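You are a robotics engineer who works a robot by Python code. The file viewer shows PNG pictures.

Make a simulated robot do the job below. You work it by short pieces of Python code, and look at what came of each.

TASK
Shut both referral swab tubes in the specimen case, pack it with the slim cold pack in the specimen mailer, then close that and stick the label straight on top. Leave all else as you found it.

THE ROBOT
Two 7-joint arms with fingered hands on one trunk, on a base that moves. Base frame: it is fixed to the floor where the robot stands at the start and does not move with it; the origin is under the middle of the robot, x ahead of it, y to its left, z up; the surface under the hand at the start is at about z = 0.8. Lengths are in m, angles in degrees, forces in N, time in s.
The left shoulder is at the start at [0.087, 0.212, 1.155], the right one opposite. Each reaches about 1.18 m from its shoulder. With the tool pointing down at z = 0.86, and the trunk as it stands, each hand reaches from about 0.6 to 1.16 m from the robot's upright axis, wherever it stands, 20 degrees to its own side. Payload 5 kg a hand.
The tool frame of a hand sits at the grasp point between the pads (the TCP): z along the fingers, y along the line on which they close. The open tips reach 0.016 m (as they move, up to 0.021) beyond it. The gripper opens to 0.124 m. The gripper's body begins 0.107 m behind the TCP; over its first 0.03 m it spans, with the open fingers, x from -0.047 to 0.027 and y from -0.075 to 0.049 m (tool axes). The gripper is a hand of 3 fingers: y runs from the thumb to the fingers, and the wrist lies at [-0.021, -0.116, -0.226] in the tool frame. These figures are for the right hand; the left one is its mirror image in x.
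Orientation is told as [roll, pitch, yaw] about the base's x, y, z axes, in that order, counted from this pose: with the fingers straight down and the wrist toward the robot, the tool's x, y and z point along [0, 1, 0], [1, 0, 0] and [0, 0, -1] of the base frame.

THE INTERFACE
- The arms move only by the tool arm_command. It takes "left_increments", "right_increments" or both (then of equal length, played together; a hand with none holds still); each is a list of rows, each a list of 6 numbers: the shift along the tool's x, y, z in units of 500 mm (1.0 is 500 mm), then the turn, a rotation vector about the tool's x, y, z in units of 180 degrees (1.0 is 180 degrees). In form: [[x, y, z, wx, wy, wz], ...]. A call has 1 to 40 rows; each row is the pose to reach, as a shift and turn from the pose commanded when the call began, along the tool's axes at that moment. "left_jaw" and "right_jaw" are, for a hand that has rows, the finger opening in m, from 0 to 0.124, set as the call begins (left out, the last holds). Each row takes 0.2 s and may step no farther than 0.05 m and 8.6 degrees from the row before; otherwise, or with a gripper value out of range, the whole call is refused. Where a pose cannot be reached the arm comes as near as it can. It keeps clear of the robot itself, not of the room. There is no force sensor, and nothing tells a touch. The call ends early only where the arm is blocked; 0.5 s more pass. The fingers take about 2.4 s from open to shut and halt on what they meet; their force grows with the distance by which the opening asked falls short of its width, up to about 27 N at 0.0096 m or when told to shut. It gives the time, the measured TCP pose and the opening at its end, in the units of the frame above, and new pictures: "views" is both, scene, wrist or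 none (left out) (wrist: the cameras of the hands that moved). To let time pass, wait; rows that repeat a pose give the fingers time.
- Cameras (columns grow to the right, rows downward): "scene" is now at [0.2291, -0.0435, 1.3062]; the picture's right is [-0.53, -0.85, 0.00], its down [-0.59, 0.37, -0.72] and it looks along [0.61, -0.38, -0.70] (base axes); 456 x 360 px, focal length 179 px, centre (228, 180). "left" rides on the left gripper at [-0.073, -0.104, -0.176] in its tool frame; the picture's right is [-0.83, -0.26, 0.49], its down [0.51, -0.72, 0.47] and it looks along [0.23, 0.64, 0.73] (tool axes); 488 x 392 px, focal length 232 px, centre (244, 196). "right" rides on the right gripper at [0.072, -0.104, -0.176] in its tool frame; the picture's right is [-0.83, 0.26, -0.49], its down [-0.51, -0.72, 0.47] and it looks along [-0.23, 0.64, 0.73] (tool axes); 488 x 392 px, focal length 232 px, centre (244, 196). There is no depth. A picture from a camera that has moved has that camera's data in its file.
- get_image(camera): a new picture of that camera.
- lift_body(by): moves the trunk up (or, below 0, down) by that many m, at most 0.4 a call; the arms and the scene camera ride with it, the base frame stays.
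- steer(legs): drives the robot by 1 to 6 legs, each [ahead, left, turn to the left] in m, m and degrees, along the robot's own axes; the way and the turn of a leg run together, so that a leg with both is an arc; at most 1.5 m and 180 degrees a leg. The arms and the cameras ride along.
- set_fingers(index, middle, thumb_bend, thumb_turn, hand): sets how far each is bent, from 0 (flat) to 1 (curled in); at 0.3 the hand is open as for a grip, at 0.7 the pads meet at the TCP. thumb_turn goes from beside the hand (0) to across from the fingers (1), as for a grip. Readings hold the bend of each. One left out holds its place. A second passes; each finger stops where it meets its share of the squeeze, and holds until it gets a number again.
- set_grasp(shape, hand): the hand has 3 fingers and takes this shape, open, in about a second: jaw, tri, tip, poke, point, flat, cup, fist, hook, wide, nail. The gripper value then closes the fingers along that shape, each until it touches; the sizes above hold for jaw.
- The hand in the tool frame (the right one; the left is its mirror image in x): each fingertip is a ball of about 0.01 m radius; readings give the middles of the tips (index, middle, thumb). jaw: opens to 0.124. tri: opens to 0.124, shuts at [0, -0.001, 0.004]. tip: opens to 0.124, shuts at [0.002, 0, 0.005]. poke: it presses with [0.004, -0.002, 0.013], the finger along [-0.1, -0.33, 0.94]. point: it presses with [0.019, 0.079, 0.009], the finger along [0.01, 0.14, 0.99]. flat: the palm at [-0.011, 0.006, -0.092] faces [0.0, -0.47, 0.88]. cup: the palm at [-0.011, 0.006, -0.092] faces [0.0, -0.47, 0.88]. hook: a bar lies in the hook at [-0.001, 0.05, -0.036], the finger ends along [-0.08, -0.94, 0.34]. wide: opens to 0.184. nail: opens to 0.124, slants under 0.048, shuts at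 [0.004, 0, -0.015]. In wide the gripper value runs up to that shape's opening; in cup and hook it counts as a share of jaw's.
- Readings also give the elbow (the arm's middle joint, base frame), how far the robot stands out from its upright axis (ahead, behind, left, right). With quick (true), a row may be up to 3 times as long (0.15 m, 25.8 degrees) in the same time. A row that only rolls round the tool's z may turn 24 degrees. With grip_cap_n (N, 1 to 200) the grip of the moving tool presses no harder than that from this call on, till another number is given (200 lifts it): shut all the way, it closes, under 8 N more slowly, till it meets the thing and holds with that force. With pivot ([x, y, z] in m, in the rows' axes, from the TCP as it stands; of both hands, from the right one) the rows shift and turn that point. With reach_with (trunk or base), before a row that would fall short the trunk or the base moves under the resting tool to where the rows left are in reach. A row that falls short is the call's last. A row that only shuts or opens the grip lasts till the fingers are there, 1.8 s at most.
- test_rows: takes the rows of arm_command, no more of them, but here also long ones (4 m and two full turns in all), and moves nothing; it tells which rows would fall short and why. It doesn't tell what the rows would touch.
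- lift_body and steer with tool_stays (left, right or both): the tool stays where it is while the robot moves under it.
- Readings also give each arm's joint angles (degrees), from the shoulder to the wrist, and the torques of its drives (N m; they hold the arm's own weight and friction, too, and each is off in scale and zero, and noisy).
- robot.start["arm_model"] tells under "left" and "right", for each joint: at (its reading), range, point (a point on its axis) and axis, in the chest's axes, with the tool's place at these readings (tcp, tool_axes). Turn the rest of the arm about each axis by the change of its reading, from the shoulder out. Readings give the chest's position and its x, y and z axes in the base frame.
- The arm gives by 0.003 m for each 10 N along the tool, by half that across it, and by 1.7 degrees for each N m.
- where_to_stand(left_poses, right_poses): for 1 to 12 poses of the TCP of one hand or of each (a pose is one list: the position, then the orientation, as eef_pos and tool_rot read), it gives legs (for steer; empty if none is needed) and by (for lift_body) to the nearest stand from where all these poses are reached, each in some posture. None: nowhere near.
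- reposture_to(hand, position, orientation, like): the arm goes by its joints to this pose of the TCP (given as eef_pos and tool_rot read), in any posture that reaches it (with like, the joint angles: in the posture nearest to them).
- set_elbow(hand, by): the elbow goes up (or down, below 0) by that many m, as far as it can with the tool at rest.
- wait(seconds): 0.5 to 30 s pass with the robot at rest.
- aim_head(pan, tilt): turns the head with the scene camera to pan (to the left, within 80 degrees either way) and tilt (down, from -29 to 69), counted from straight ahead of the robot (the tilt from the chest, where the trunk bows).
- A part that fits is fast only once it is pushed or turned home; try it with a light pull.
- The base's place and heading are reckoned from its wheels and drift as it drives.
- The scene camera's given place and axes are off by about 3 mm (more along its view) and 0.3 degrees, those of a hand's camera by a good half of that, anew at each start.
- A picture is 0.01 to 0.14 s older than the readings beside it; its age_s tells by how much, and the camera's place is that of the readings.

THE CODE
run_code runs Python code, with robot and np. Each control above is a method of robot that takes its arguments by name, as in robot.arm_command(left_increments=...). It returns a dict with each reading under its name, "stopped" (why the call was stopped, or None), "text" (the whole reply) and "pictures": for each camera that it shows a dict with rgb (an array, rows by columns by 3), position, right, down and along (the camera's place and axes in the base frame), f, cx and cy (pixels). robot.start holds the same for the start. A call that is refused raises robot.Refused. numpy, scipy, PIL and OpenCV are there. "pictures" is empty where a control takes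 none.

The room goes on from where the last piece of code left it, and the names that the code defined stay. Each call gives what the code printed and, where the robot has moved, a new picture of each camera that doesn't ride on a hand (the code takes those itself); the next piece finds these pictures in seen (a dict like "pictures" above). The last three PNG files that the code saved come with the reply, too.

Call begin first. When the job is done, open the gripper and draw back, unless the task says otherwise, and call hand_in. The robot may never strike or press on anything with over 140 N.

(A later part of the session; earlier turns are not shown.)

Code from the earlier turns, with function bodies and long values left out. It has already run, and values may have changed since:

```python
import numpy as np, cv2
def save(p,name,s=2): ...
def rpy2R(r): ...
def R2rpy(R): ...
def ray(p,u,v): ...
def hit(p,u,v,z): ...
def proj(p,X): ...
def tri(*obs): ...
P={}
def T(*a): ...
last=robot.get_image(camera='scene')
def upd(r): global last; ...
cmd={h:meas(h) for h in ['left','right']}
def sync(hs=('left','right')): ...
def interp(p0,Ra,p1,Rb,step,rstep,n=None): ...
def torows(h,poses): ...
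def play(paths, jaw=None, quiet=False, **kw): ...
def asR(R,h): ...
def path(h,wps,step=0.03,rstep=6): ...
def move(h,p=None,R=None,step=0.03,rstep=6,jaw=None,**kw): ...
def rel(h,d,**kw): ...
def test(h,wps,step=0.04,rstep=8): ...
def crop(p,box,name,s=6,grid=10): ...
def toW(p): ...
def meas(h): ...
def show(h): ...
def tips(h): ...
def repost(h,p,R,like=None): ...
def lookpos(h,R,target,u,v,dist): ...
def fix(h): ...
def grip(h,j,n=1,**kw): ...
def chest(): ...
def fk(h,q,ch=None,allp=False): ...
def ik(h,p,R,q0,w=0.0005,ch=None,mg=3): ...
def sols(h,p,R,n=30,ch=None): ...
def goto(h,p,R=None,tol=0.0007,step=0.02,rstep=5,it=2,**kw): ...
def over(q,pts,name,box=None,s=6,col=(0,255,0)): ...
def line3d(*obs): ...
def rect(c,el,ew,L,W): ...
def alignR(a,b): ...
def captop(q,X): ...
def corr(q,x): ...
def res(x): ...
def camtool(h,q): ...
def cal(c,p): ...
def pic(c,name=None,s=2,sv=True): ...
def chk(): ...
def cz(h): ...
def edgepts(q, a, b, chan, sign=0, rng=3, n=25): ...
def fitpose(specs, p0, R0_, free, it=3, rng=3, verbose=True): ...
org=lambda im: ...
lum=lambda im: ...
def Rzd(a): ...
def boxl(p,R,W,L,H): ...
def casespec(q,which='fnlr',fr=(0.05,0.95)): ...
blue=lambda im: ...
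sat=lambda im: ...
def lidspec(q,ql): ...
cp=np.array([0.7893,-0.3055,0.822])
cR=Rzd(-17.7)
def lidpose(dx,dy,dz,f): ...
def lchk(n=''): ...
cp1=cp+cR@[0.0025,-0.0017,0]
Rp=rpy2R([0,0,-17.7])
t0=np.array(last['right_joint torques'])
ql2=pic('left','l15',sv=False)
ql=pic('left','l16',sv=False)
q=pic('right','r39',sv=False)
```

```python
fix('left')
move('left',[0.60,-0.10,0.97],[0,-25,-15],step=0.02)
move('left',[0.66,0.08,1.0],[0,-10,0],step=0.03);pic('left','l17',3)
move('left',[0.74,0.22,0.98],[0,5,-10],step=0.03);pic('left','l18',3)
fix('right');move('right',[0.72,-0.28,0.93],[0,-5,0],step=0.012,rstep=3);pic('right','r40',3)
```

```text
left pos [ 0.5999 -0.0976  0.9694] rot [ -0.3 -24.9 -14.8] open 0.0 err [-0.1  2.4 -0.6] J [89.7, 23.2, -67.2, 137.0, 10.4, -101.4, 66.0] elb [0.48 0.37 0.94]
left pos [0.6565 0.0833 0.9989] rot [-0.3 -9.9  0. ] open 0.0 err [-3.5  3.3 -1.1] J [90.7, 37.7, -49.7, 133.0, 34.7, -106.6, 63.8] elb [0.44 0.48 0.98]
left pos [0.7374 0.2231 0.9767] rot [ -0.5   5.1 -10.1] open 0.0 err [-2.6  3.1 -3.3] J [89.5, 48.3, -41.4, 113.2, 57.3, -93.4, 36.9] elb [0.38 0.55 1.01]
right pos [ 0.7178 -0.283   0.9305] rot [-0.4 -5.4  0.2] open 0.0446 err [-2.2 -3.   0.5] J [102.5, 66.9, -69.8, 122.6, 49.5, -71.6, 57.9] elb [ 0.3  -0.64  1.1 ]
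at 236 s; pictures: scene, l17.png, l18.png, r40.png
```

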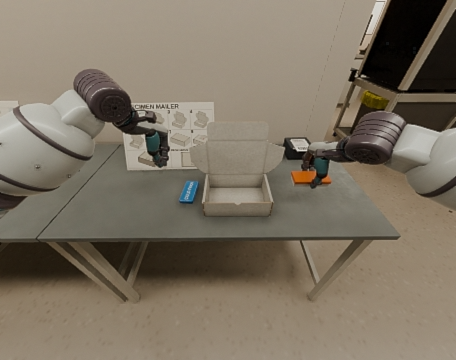

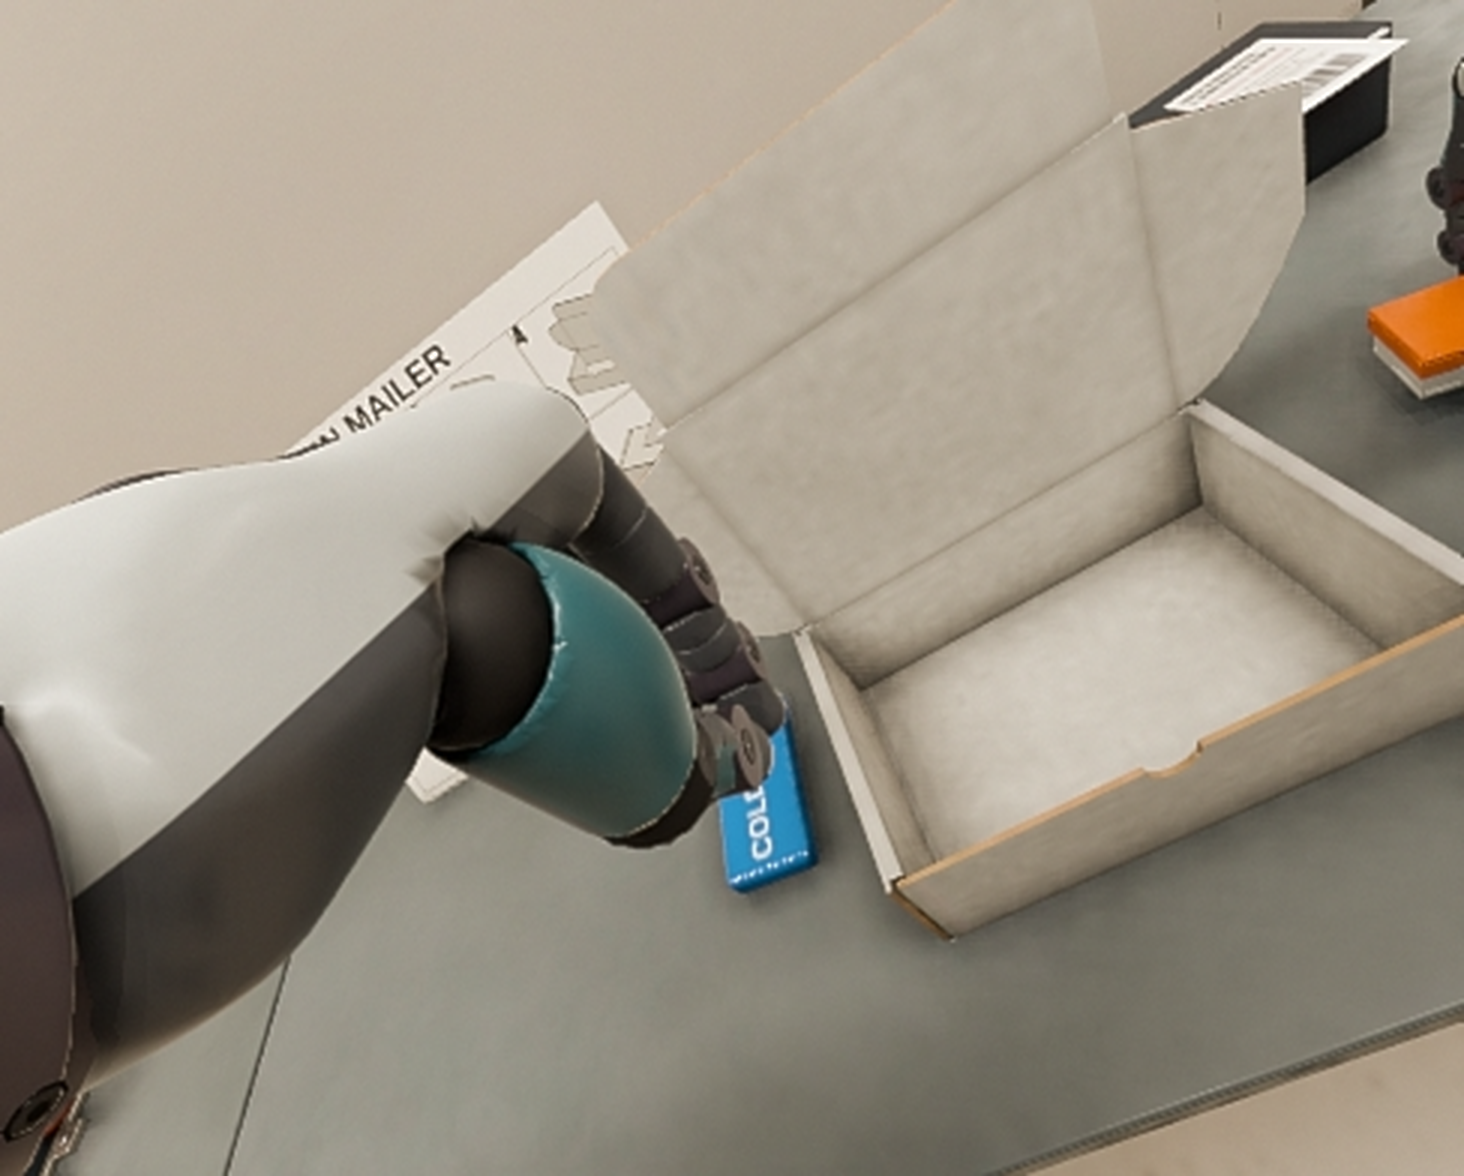

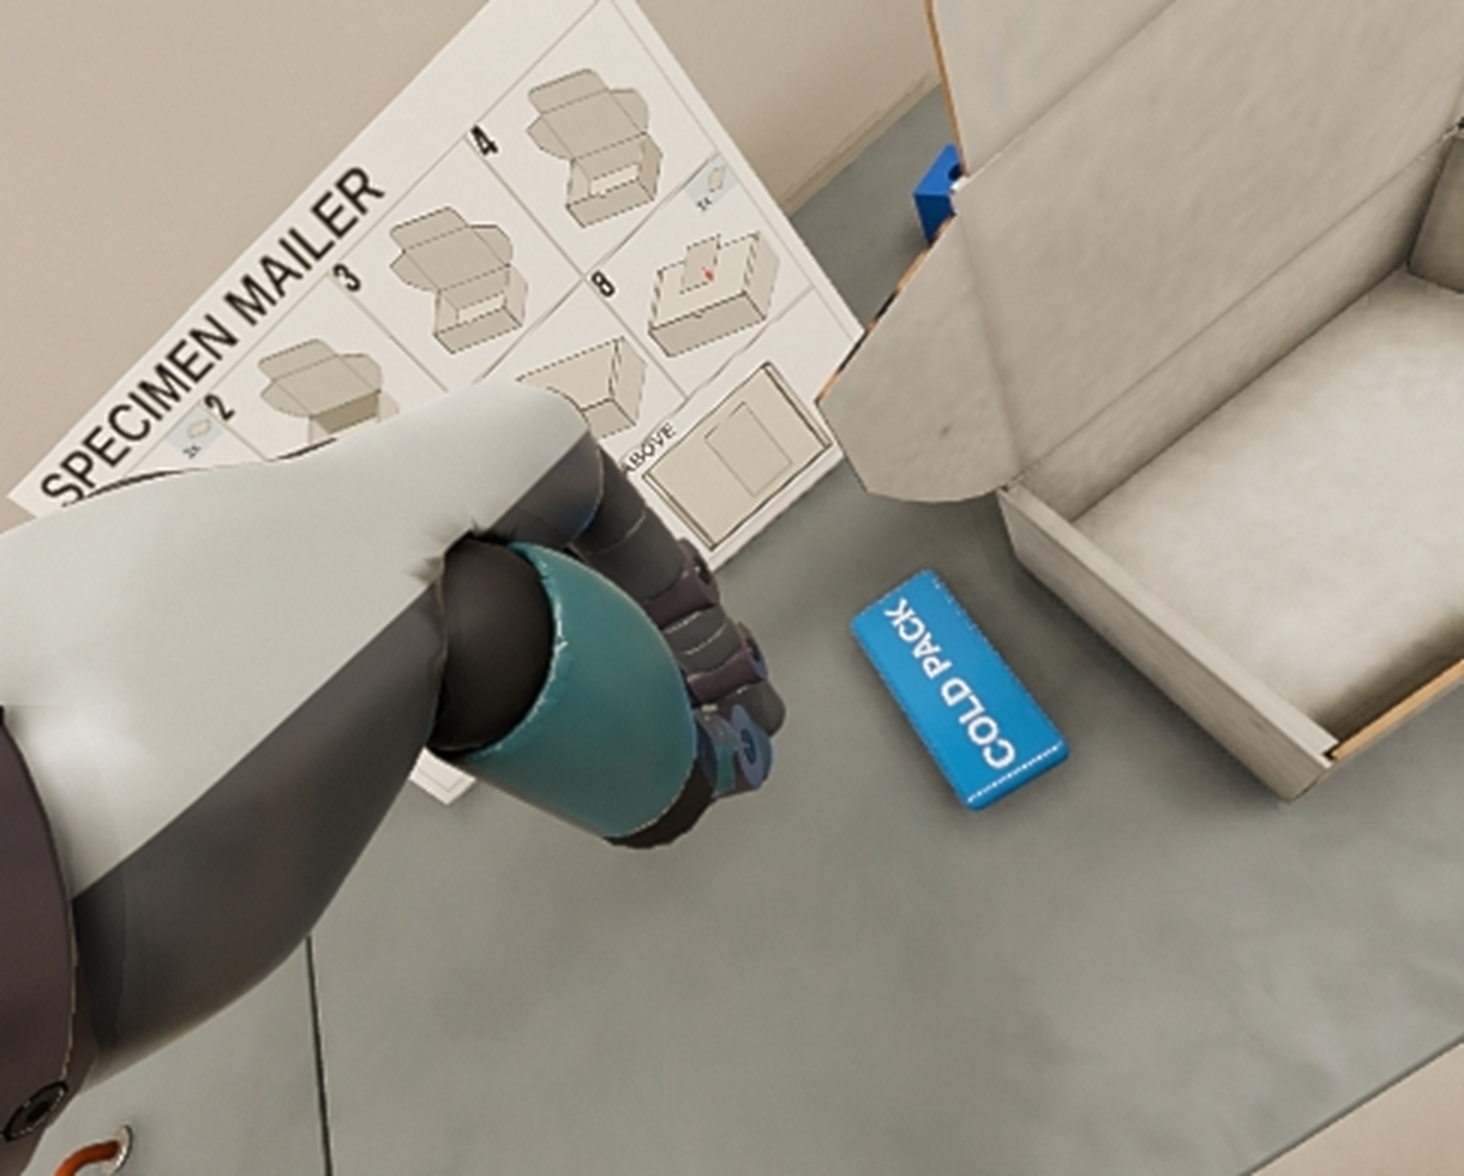

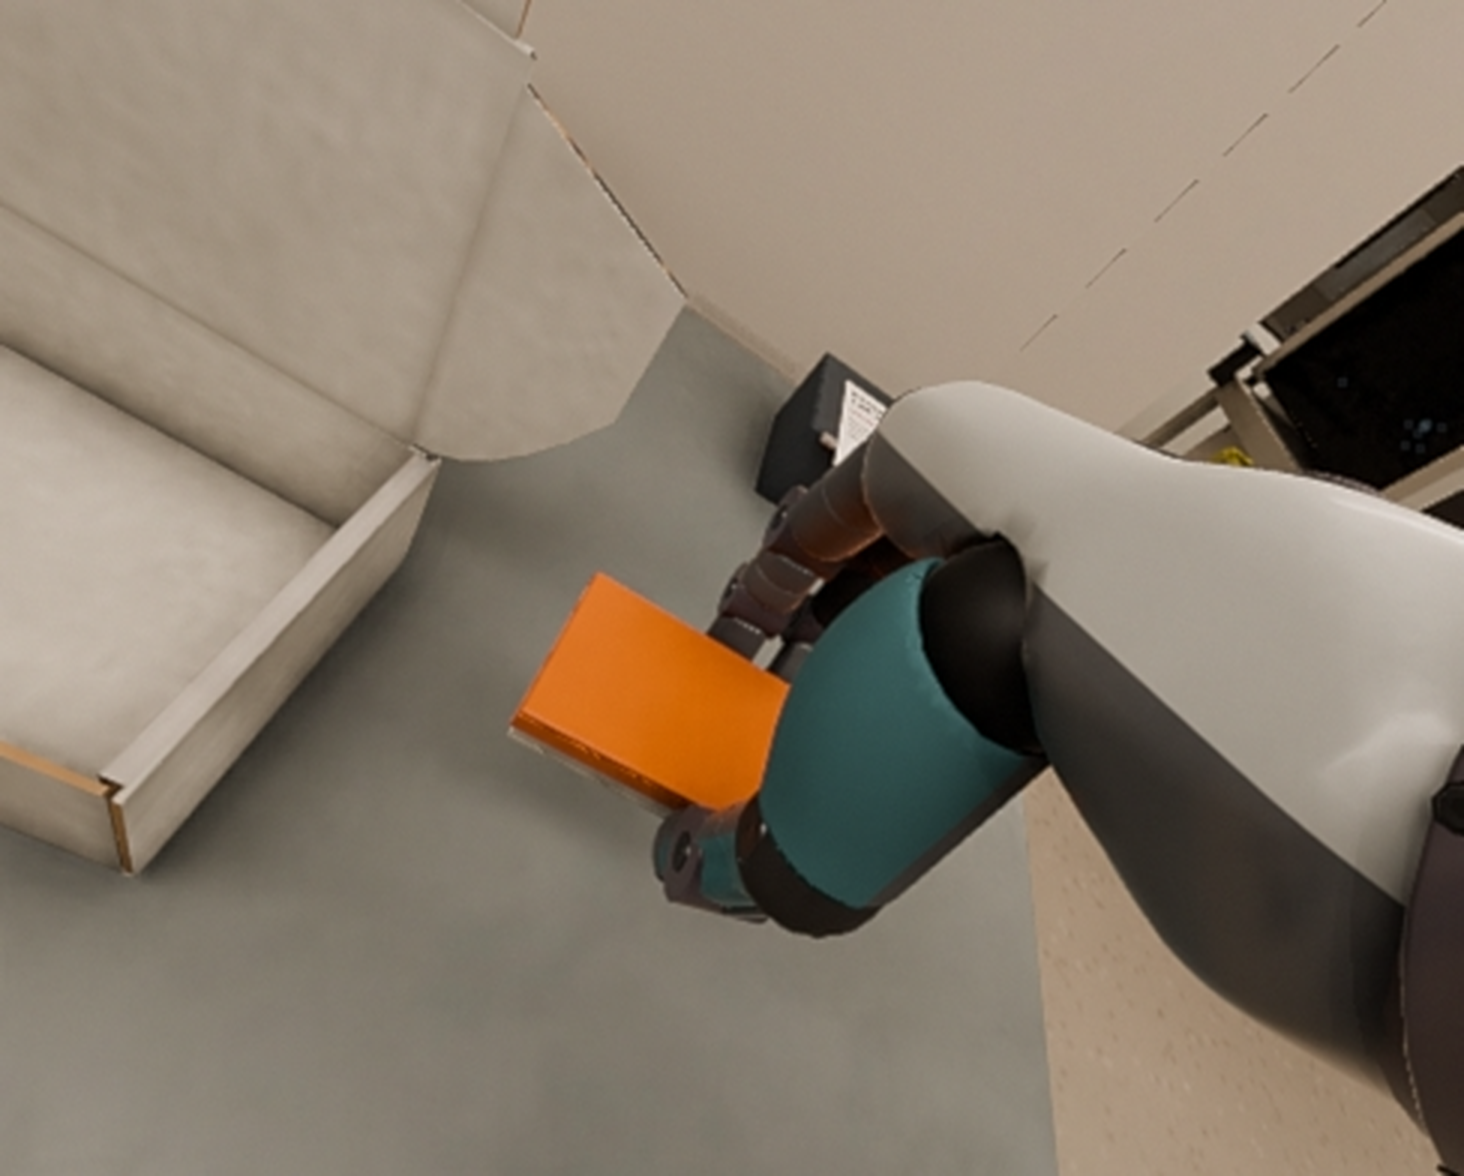

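```python
l17,l18,r40,l1,r1=P['l17'],P['l18'],P['r40'],P['l1'],P['r1']
def T3(*a): return T(*[(q,u/s_,v/s_) for q,u,v,s_ in a])
print('FR top outer');T3((r40,120,793,3),(r1,113,484,2),(P['l3'],600,612,2))
print('FR bot');T3((r40,130,876,3),(r1,121,508,2),(P['l3'],666,686,2))
print('BR top outer');T3((r40,441,459,3),(l17,1203,400,3),(P['r20'],213,462,2),(P['r21'],105,471,2))
print('BR floor in');T3((l17,1201,503,3),(l18,1407,268,3))
print('FL top');T3((l17,890,886,3),(l18,1331,764,3))
print('FL bot');T3((l17,950,940,3),(l18,1289,801,3))
print('BL top');T3((l17,793,633,3),(l18,998,489,3))
print('lid R top');T3((l17,1124,113,3),(r40,533,52,3))
print('lid L top');T3((l17,662,432,3),(l18,955,186,3))
print('Rflap');T3((l17,1130,129,3),(r40,528,86,3));T3((l17,1301,84,3),(r40,686,298,3));T3((l17,1304,213,3),(r40,616,423,3))
print('Lflap');T3((l18,818,403,3),(l1,614,403,2));T3((l18,866,490,3),(l1,631,436,2))
print('pack');
for a,b in [((851,622),(615,472)),((929,568),(657,455)),((1069,742),(708,555)),((966,804),(659,574))]: print(hit(l18,a[0]/3,a[1]/3,0.812),hit(l1,b[0]/2,b[1]/2,0.812))
s=pic('scene','s7',sv=False);crop(s,(170,110,295,225),'c1.png',9)
```

```text
FR top outer
[ 0.6532 -0.1497  0.8723] [array([-2.1, -1.1]), array([ 0.7, -0. ]), array([ 1.1, -0.2])]
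FR bot
[ 0.6521 -0.1501  0.8014] [array([-0.5, -2.2]), array([0.2, 1.3]), array([-0.3, -0.2])]
BR top outer
[ 0.8049 -0.1526  0.8754] [array([-0.5,  0.4]), array([-2.7, -2. ]), array([-0.9,  2.7]), array([0.8, 1.3])]
BR floor in
[ 0.7942 -0.1407  0.8103] [array([0. , 0.6]), array([ 0. , -0.7])]
FL top
[0.6466 0.0829 0.8764] [array([-0.2,  1.1]), array([-0.3, -1.4])]
FL bot
[0.6466 0.0834 0.8023] [array([-0. ,  0.4]), array([-0.1, -0.5])]
BL top
[0.8019 0.0848 0.8747] [array([-0. ,  0.1]), array([-0. , -0.1])]
lid R top
[ 0.8012 -0.1412  1.0241] [array([-0.3, -1.1]), array([-0.9,  1.4])]
lid L top
[0.8033 0.0704 1.0224] [array([-0.1, -0.3]), array([0.1, 0.5])]
Rflap
[ 0.8016 -0.1425  1.0168] [array([-0.2, -0.7]), array([-0.6,  0.9])]
[ 0.8    -0.2036  0.9946] [array([-0.5, -1.6]), array([-1.2,  1.7])]
[ 0.8016 -0.2046  0.9404] [array([-0.5, -0.9]), array([-0.7,  1.1])]
Lflap
[0.8085 0.135  0.9865] [array([-0.6,  0. ]), array([0.4, 0. ])]
[0.7952 0.1381 0.9473] [array([-0.1, -0. ]), array([0.1, 0. ])]
pack
[0.8298 0.1763 0.812 ] [0.8357 0.1784 0.812 ]
[0.8259 0.1239 0.812 ] [0.8303 0.1275 0.812 ]
[0.7108 0.1329 0.812 ] [0.7139 0.1359 0.812 ]
[0.7156 0.1875 0.812 ] [0.7166 0.187  0.812 ]
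at 236 s; pictures: c1.png
```

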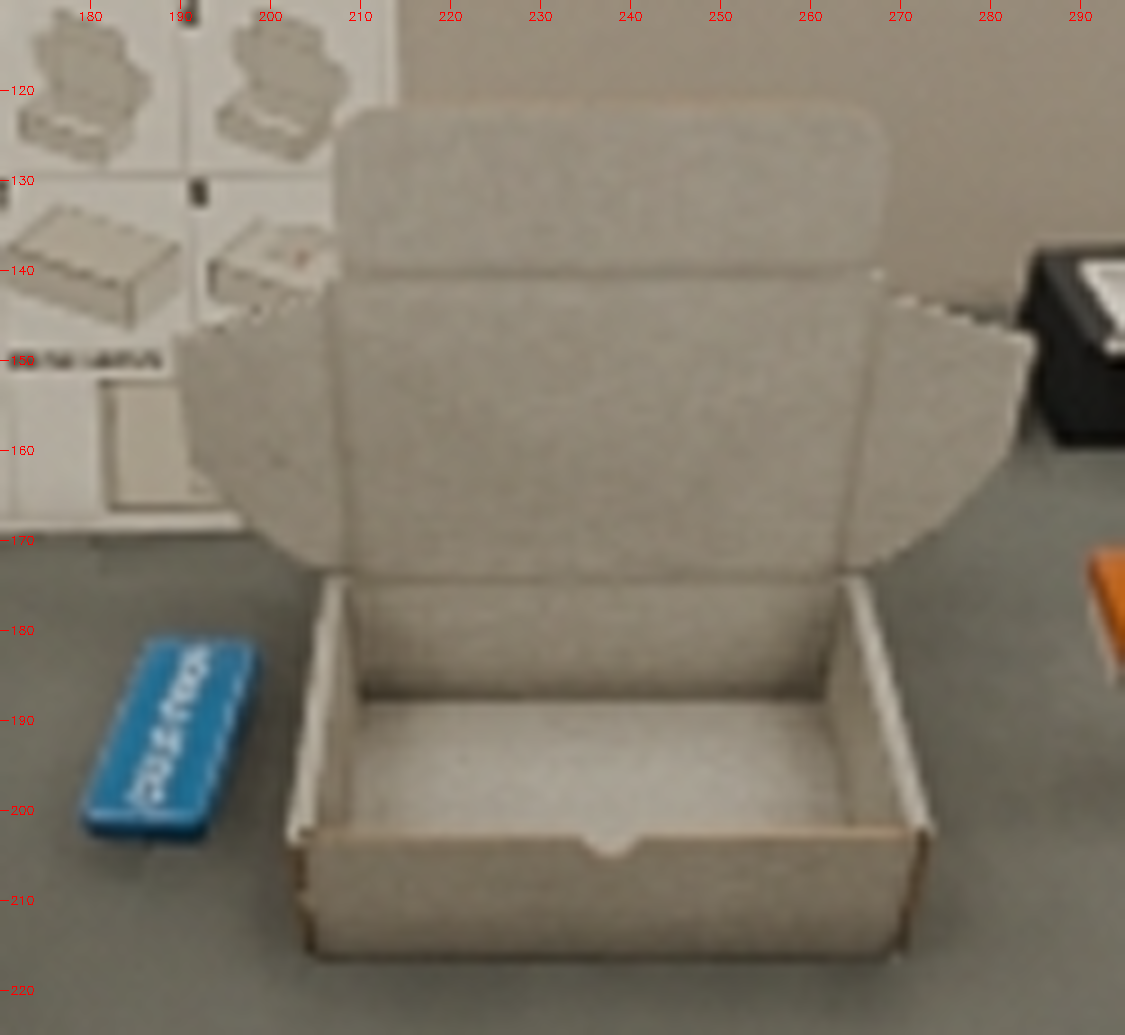

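```python
move('left',[0.74,0.30,0.98],[0,0,-10],step=0.03,quiet=True)
move('right',[0.705,-0.15,0.93],[0,-5,0],step=0.012,quiet=True)
goto('right',[0.715,-0.031,0.92],[0,-3,0],step=0.012)
pic('right','r41',2)
goto('right',[0.721,-0.031,0.85],[0,0,0],step=0.008)
pic('right','r42',2);pic('left','l19',2)
```

```text
right pos [ 0.7148 -0.0321  0.9207] rot [ 0.2 -3.1  0. ] open 0.0446 err [-0.2 -1.1  0.7] J [105.2, 37.4, -74.2, 119.4, 41.5, -91.6, 74.9] elb [ 0.47 -0.47  1.06]
right pos [ 0.7202 -0.0336  0.8489] rot [ 0.1 -0.2  0.1] open 0.0448 err [-0.8 -2.6 -1.1] J [101.2, 37.2, -77.2, 116.0, 39.0, -87.1, 74.6] elb [ 0.46 -0.47  1.03]
at 247 s; pictures: scene, r41.png, r42.png, l19.png
```

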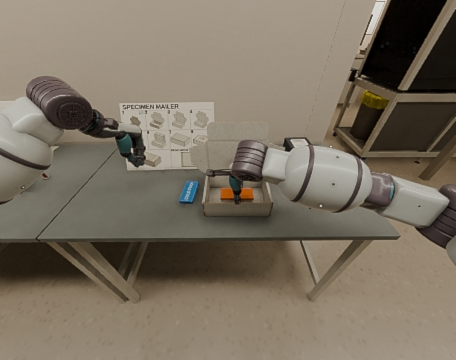

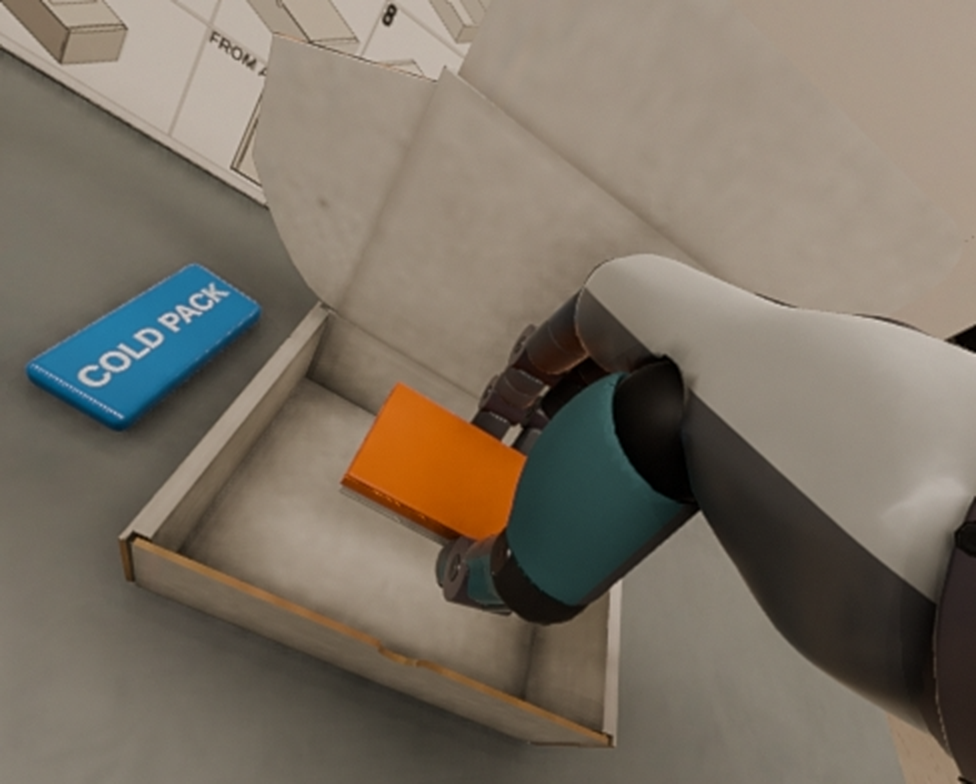

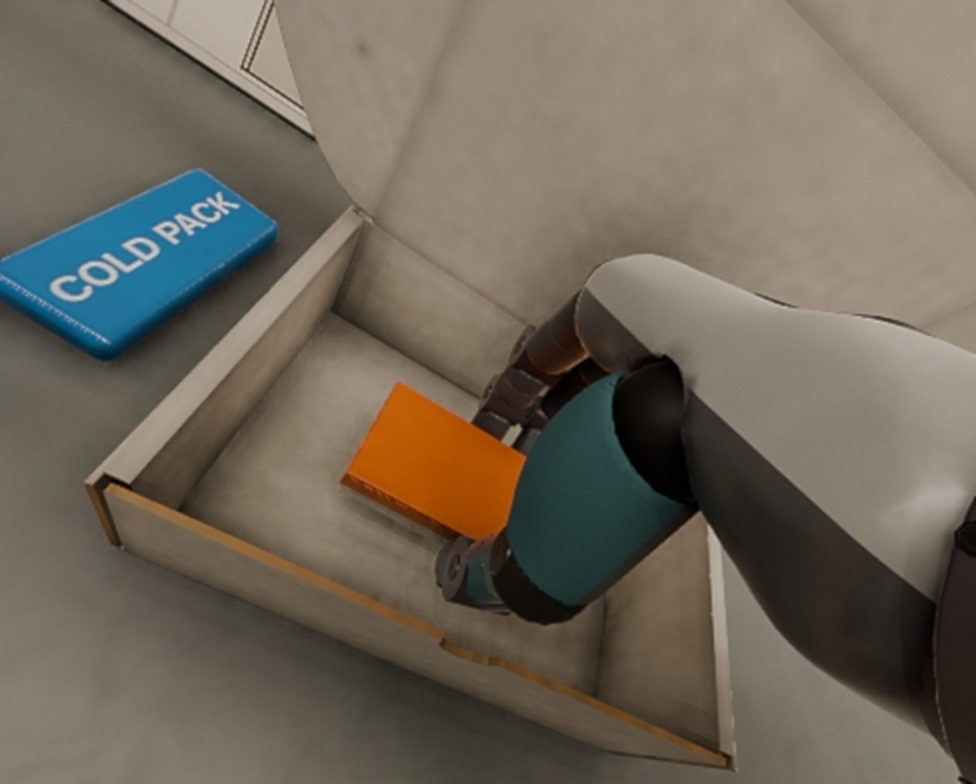

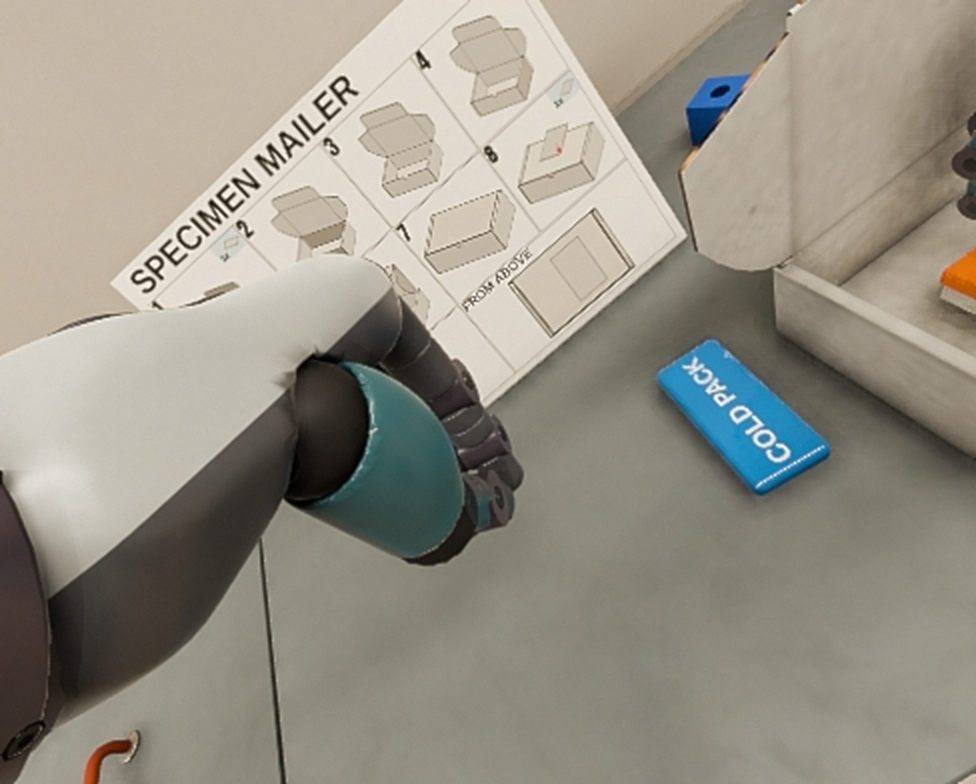

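```python
move('right',[0.727,-0.031,0.833],[0,0,0],step=0.005,quiet=True);t0=np.array(last['right_joint torques'])
for z in [0.830,0.828,0.8265,0.825]:
    move('right',[0.727,-0.031,z],[0,0,0],step=0.003,quiet=True);t=np.array(last['right_joint torques']);print(z,np.round(t-t0,1))
    if t[0]-t0[0]<-1.3:break
grip('right',0.062,2)
play({'right':path('right',[([0.725,-0.031,0.87],[0,0,0]),([0.705,-0.04,0.93],[0,-3,0])],0.01)})
pic('right','r43',2)
move('right',[0.70,-0.30,0.96],[0,0,0],step=0.03)
```

```text
0.83 [-0.9 -0.1 -0.5  0.2  0.  -0.2  0. ]
0.828 [-0.4  0.3  0.  -0.1 -0.   0.   0. ]
0.8265 [-0.6 -0.1  0.1 -0.   0.1  0.  -0.1]
0.825 [-0.2 -0.1 -0.3  0.1  0.2 -0.2 -0.1]
right open 0.0616 jaw [0.5, 0.49, 0.5, 1.0] [[0.0083, 0.0401, 0.0041], [-0.0167, 0.0423, 0.0052], [-0.0001, -0.0423, 0.0046]]
right pos [ 0.7047 -0.0423  0.9283] rot [ 0.4 -3.1  0.1] open 0.0619 err [-0.3 -2.3 -1.7] J [105.6, 38.9, -73.2, 121.6, 42.8, -92.5, 74.9] elb [ 0.47 -0.49  1.06]
right pos [ 0.7014 -0.3028  0.9566] rot [0.1 0.  0. ] open 0.0619 err [ 1.4 -2.8 -3.4] J [103.8, 68.4, -66.2, 121.6, 58.7, -75.9, 53.0] elb [ 0.28 -0.64  1.11]
at 257 s; pictures: scene, r43.png
```

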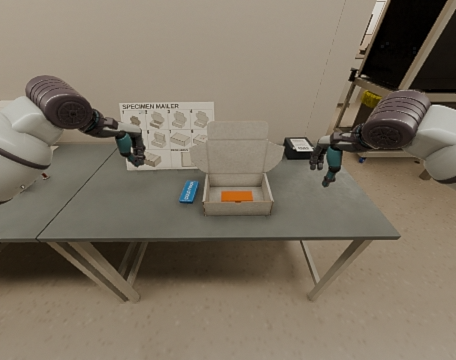

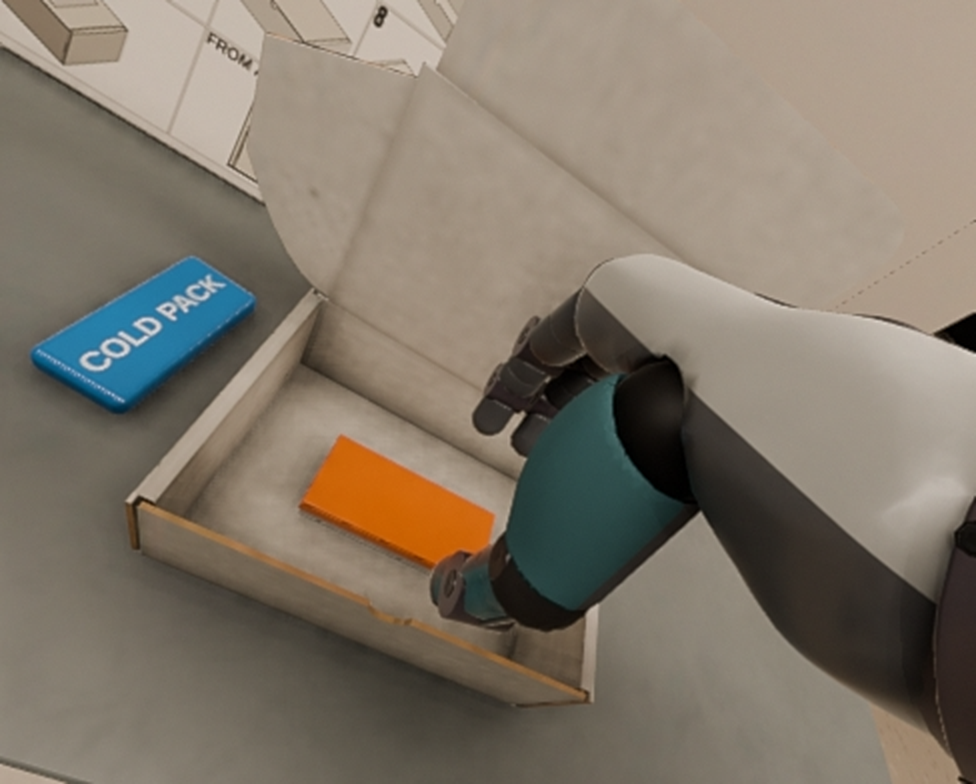

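```python
pk=np.array([0.771,0.1555,0.813]);pyaw=-4.5
over(P['r41'],boxl(pk,Rzd(pyaw+90),0.054,0.121,0.013),'c1.png',(0,120,150,230),6)
Rk=rpy2R([0,0,pyaw-90]);gk=pk-Rzd(pyaw)@[0.026,0,0]
fix('left')
test('left',[([0.70,0.24,0.95],[0,0,-50]),([0.72,0.19,0.90],Rk),([gk[0],gk[1],0.82],Rk)])
grip('left',0.068,2)
move('left',[0.70,0.24,0.95],[0,0,-50]);goto('left',[0.725,0.185,0.89],Rk)
q=pic('left','l20',sv=False);over(q,boxl(pk,Rzd(pyaw+90),0.054,0.121,0.013),'c2.png',s=2)
```

```text
every row is in reach
left fingertips at the last pose, as now bent (base frame): [[0.747, -0.082, 0.815], [0.769, -0.088, 0.817], [0.759, -0.076, 0.818]]
left open 0.0654 jaw [0.48, 0.49, 0.5, 1.0] [[-0.0081, 0.0433, 0.0059], [0.0151, 0.0431, 0.004], [0.0003, -0.0442, 0.0042]]
left pos [0.6979 0.2398 0.9495] rot [  0.5  -0.1 -50. ] open 0.0654 err [-2.1 -0.2 -0.5] J [82.0, 56.2, -37.2, 112.8, 79.8, -76.8, -6.2] elb [0.32 0.6  1.01]
left pos [0.7234 0.1853 0.8906] rot [  0.1   0.2 -94.4] open 0.0654 err [-2.   0.5  0.9] J [85.9, 42.8, -42.5, 94.8, 94.9, -89.5, -52.6] elb [0.4  0.52 0.97]
at 264 s; pictures: scene, c1.png, c2.png
```

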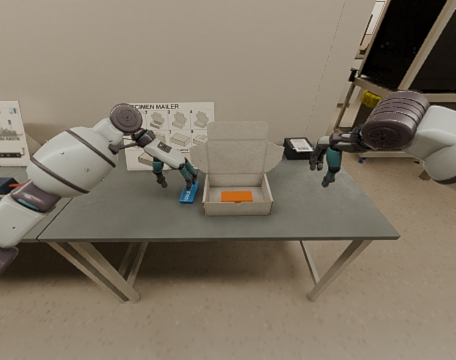

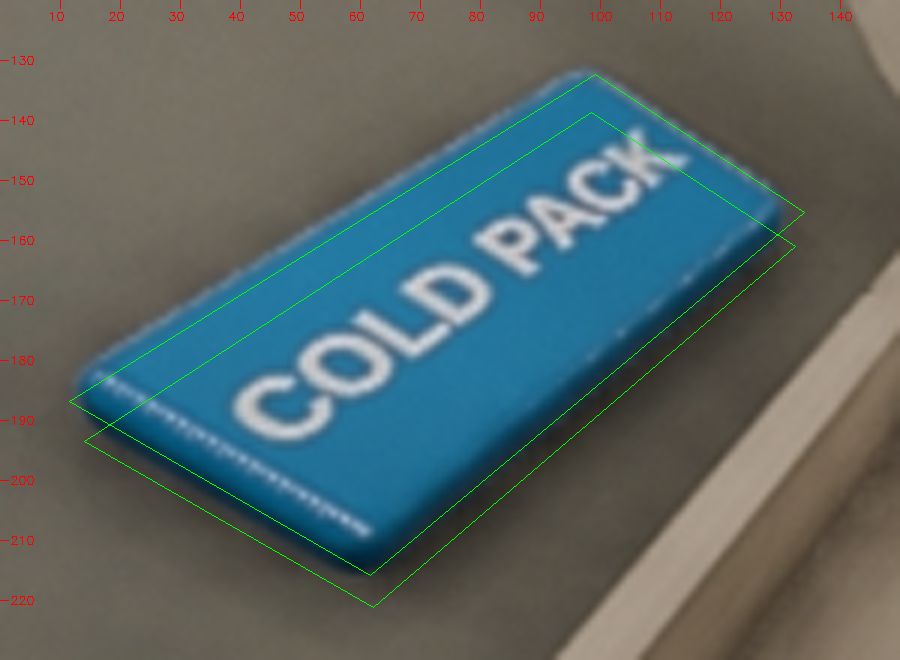

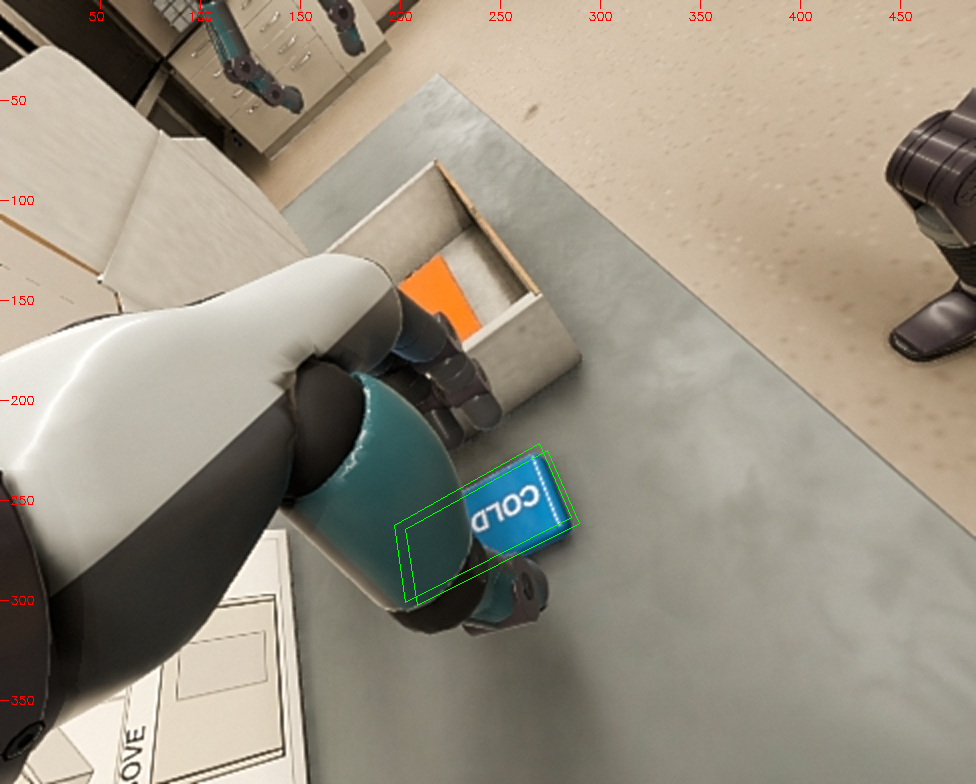

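```python
pk=np.array([0.774,0.160,0.815]);gk=pk-Rzd(pyaw)@[0.027,0,0]
goto('left',[gk[0],gk[1],0.845],Rk,step=0.008)
q=pic('left','l21',sv=False);over(q,boxl(pk,Rzd(pyaw+90),0.054,0.121,0.015),'c1.png',(180,170,330,320),6)
fix('right');move('right',[0.62,-0.22,0.97],[0,-10,45],step=0.03,jaw=0.0)
pic('right','r44',2)
```

```text
left pos [0.746  0.1632 0.845 ] rot [  0.    0.  -94.2] open 0.0673 err [-1.1  1.1  0. ] J [85.2, 39.4, -45.0, 90.1, 92.2, -86.8, -55.4] elb [0.41 0.5  0.95]
right pos [ 0.6201 -0.2212  0.9713] rot [ -0.1 -10.2  45. ] open 0.006 err [ 0.1 -1.2  1.3] J [100.5, 76.2, -65.0, 129.3, 81.9, -49.6, 9.1] elb [ 0.22 -0.67  1.13]
at 269 s; pictures: scene, c1.png, r44.png
```

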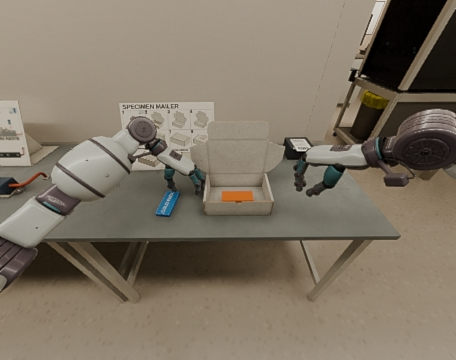

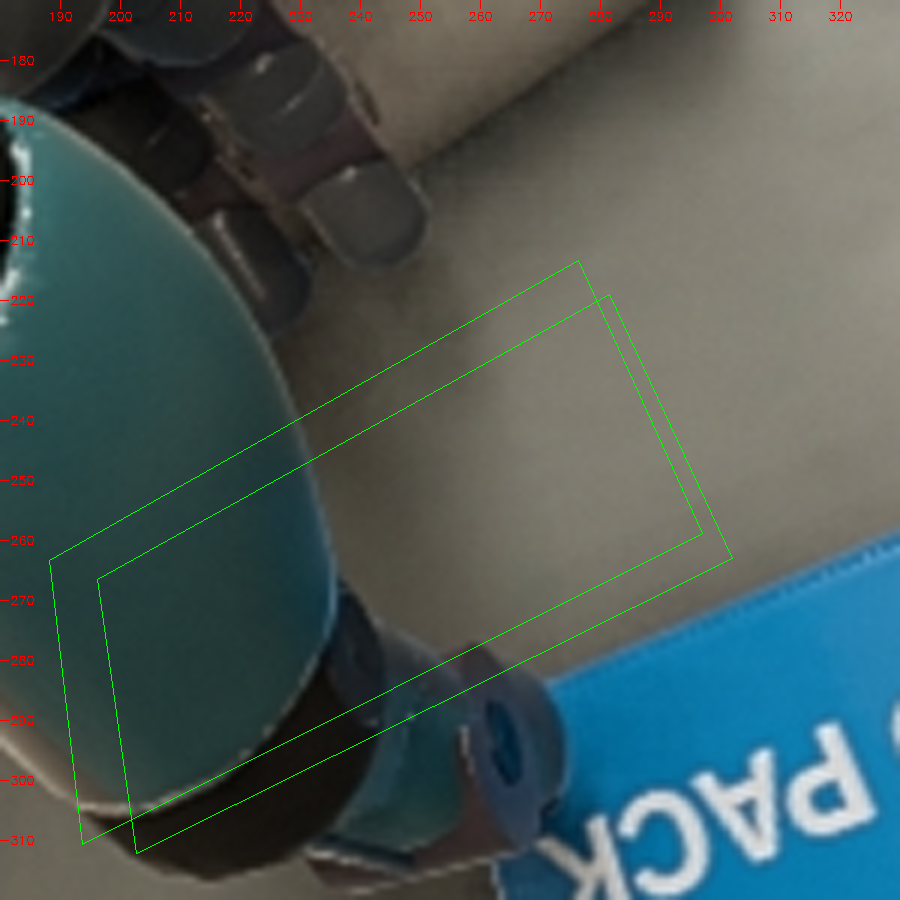

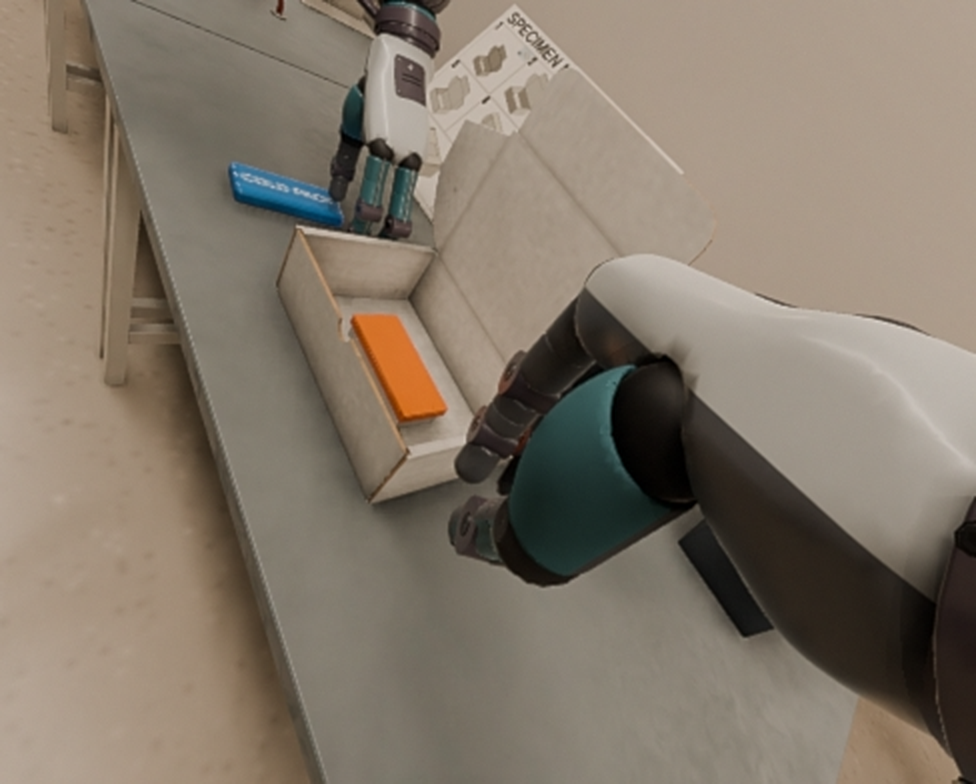

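```python
move('left',[0.73,0.20,0.91],Rk,step=0.01)
q=pic('left','l22',3);q2=pic('right','r45',sv=False);crop(q2,(100,65,190,125),'c1.png',10)
s=pic('scene','s8',sv=False);crop(s,(140,150,290,230),'c2.png',7)
```

```text
left pos [0.7286 0.201  0.9079] rot [  0.1  -0.1 -94.2] open 0.0673 err [-1.4  1.  -2.1] J [87.8, 43.7, -42.4, 93.6, 96.8, -90.7, -53.2] elb [0.4  0.53 0.98]
at 271 s; pictures: scene, l22.png, c1.png, c2.png
```

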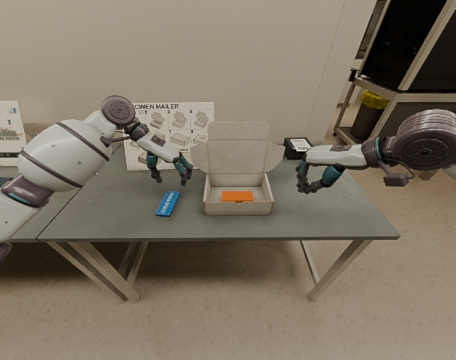

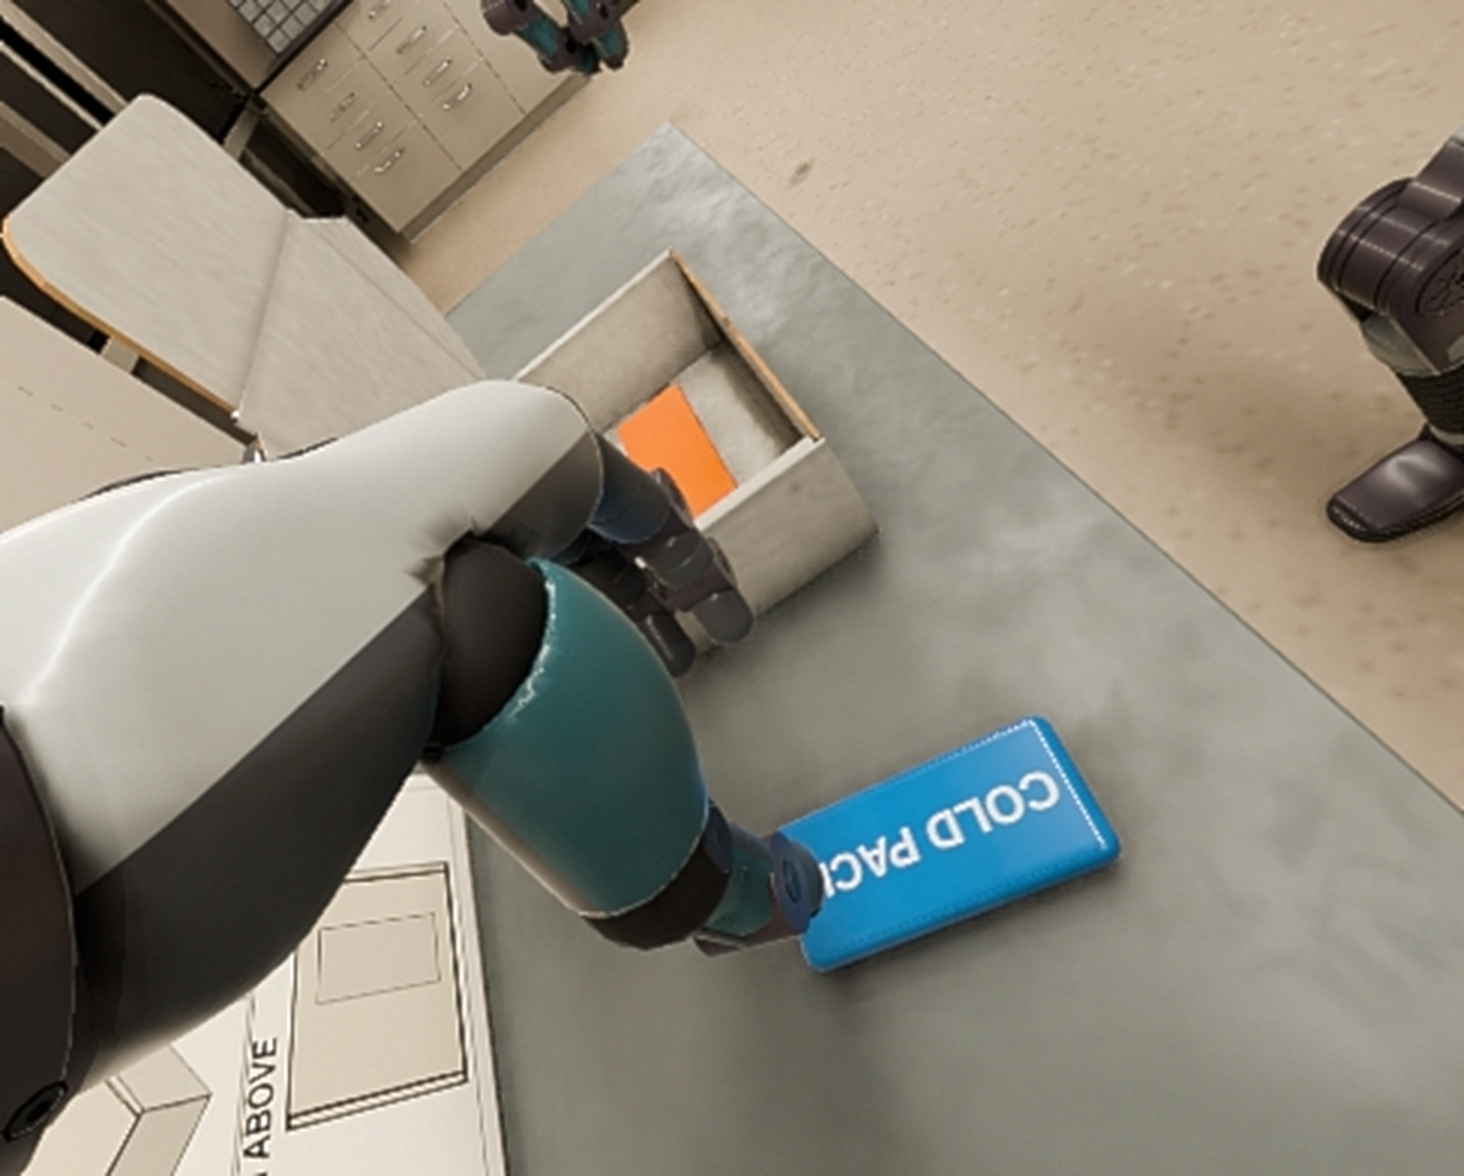

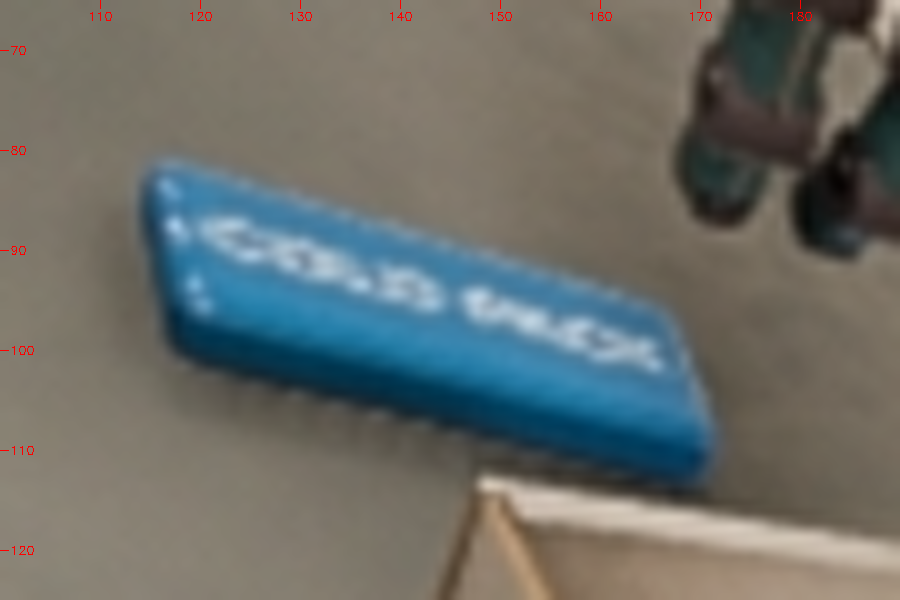

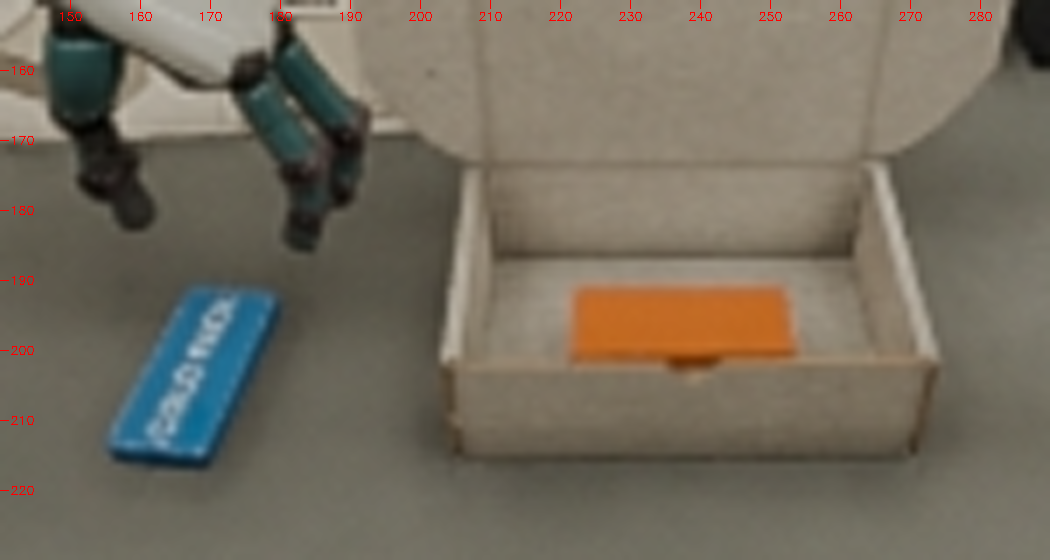

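```python
l22=P['l22']
a,b,c=[hit(l22,u/3,v/3,0.811) for u,v in [(1040,709),(1125,858),(812,974)]];print(a,b,c,np.linalg.norm(a-b),np.linalg.norm(b-c))
pk=(a+c)/2;pk[2]=0.815;pyaw=np.degrees(np.arctan2((c-b)[1],(c-b)[0]));print(pk,pyaw)
over(P['r45'],boxl(pk,Rzd(pyaw+90),0.053,0.119,0.015),'c1.png',(100,65,190,125),10)
Rk=rpy2R([0,0,pyaw-90]);gk=pk-Rzd(pyaw)@[0.003,0,0]
grip('left',0.074,2)
move('left',[gk[0],gk[1],0.89],Rk,step=0.012,quiet=True)
goto('left',[gk[0],gk[1],0.85],Rk,step=0.008)
q=pic('left','l23',sv=False);over(q,boxl(pk,Rzd(pyaw+90),0.053,0.119,0.015),'c2.png',(180,170,340,320),6)
```

```text
[0.6475 0.21   0.811 ] [0.6553 0.2664 0.811 ] [0.772  0.2512 0.811 ] 0.056881764920515096 0.11773568262156535
[0.7098 0.2306 0.815 ] -7.398148126901121
left open 0.073 jaw [0.46, 0.46, 0.46, 1.0] [[-0.0093, 0.0468, 0.0052], [0.0145, 0.0466, 0.0047], [0.0003, -0.0477, 0.0042]]
left pos [0.7051 0.2312 0.8504] rot [ -0.1  -0.1 -97.6] open 0.0735 err [-1.7  0.2  0.4] J [81.6, 46.9, -41.6, 94.7, 97.2, -89.6, -60.3] elb [0.36 0.55 0.96]
at 276 s; pictures: scene, c1.png, c2.png
```

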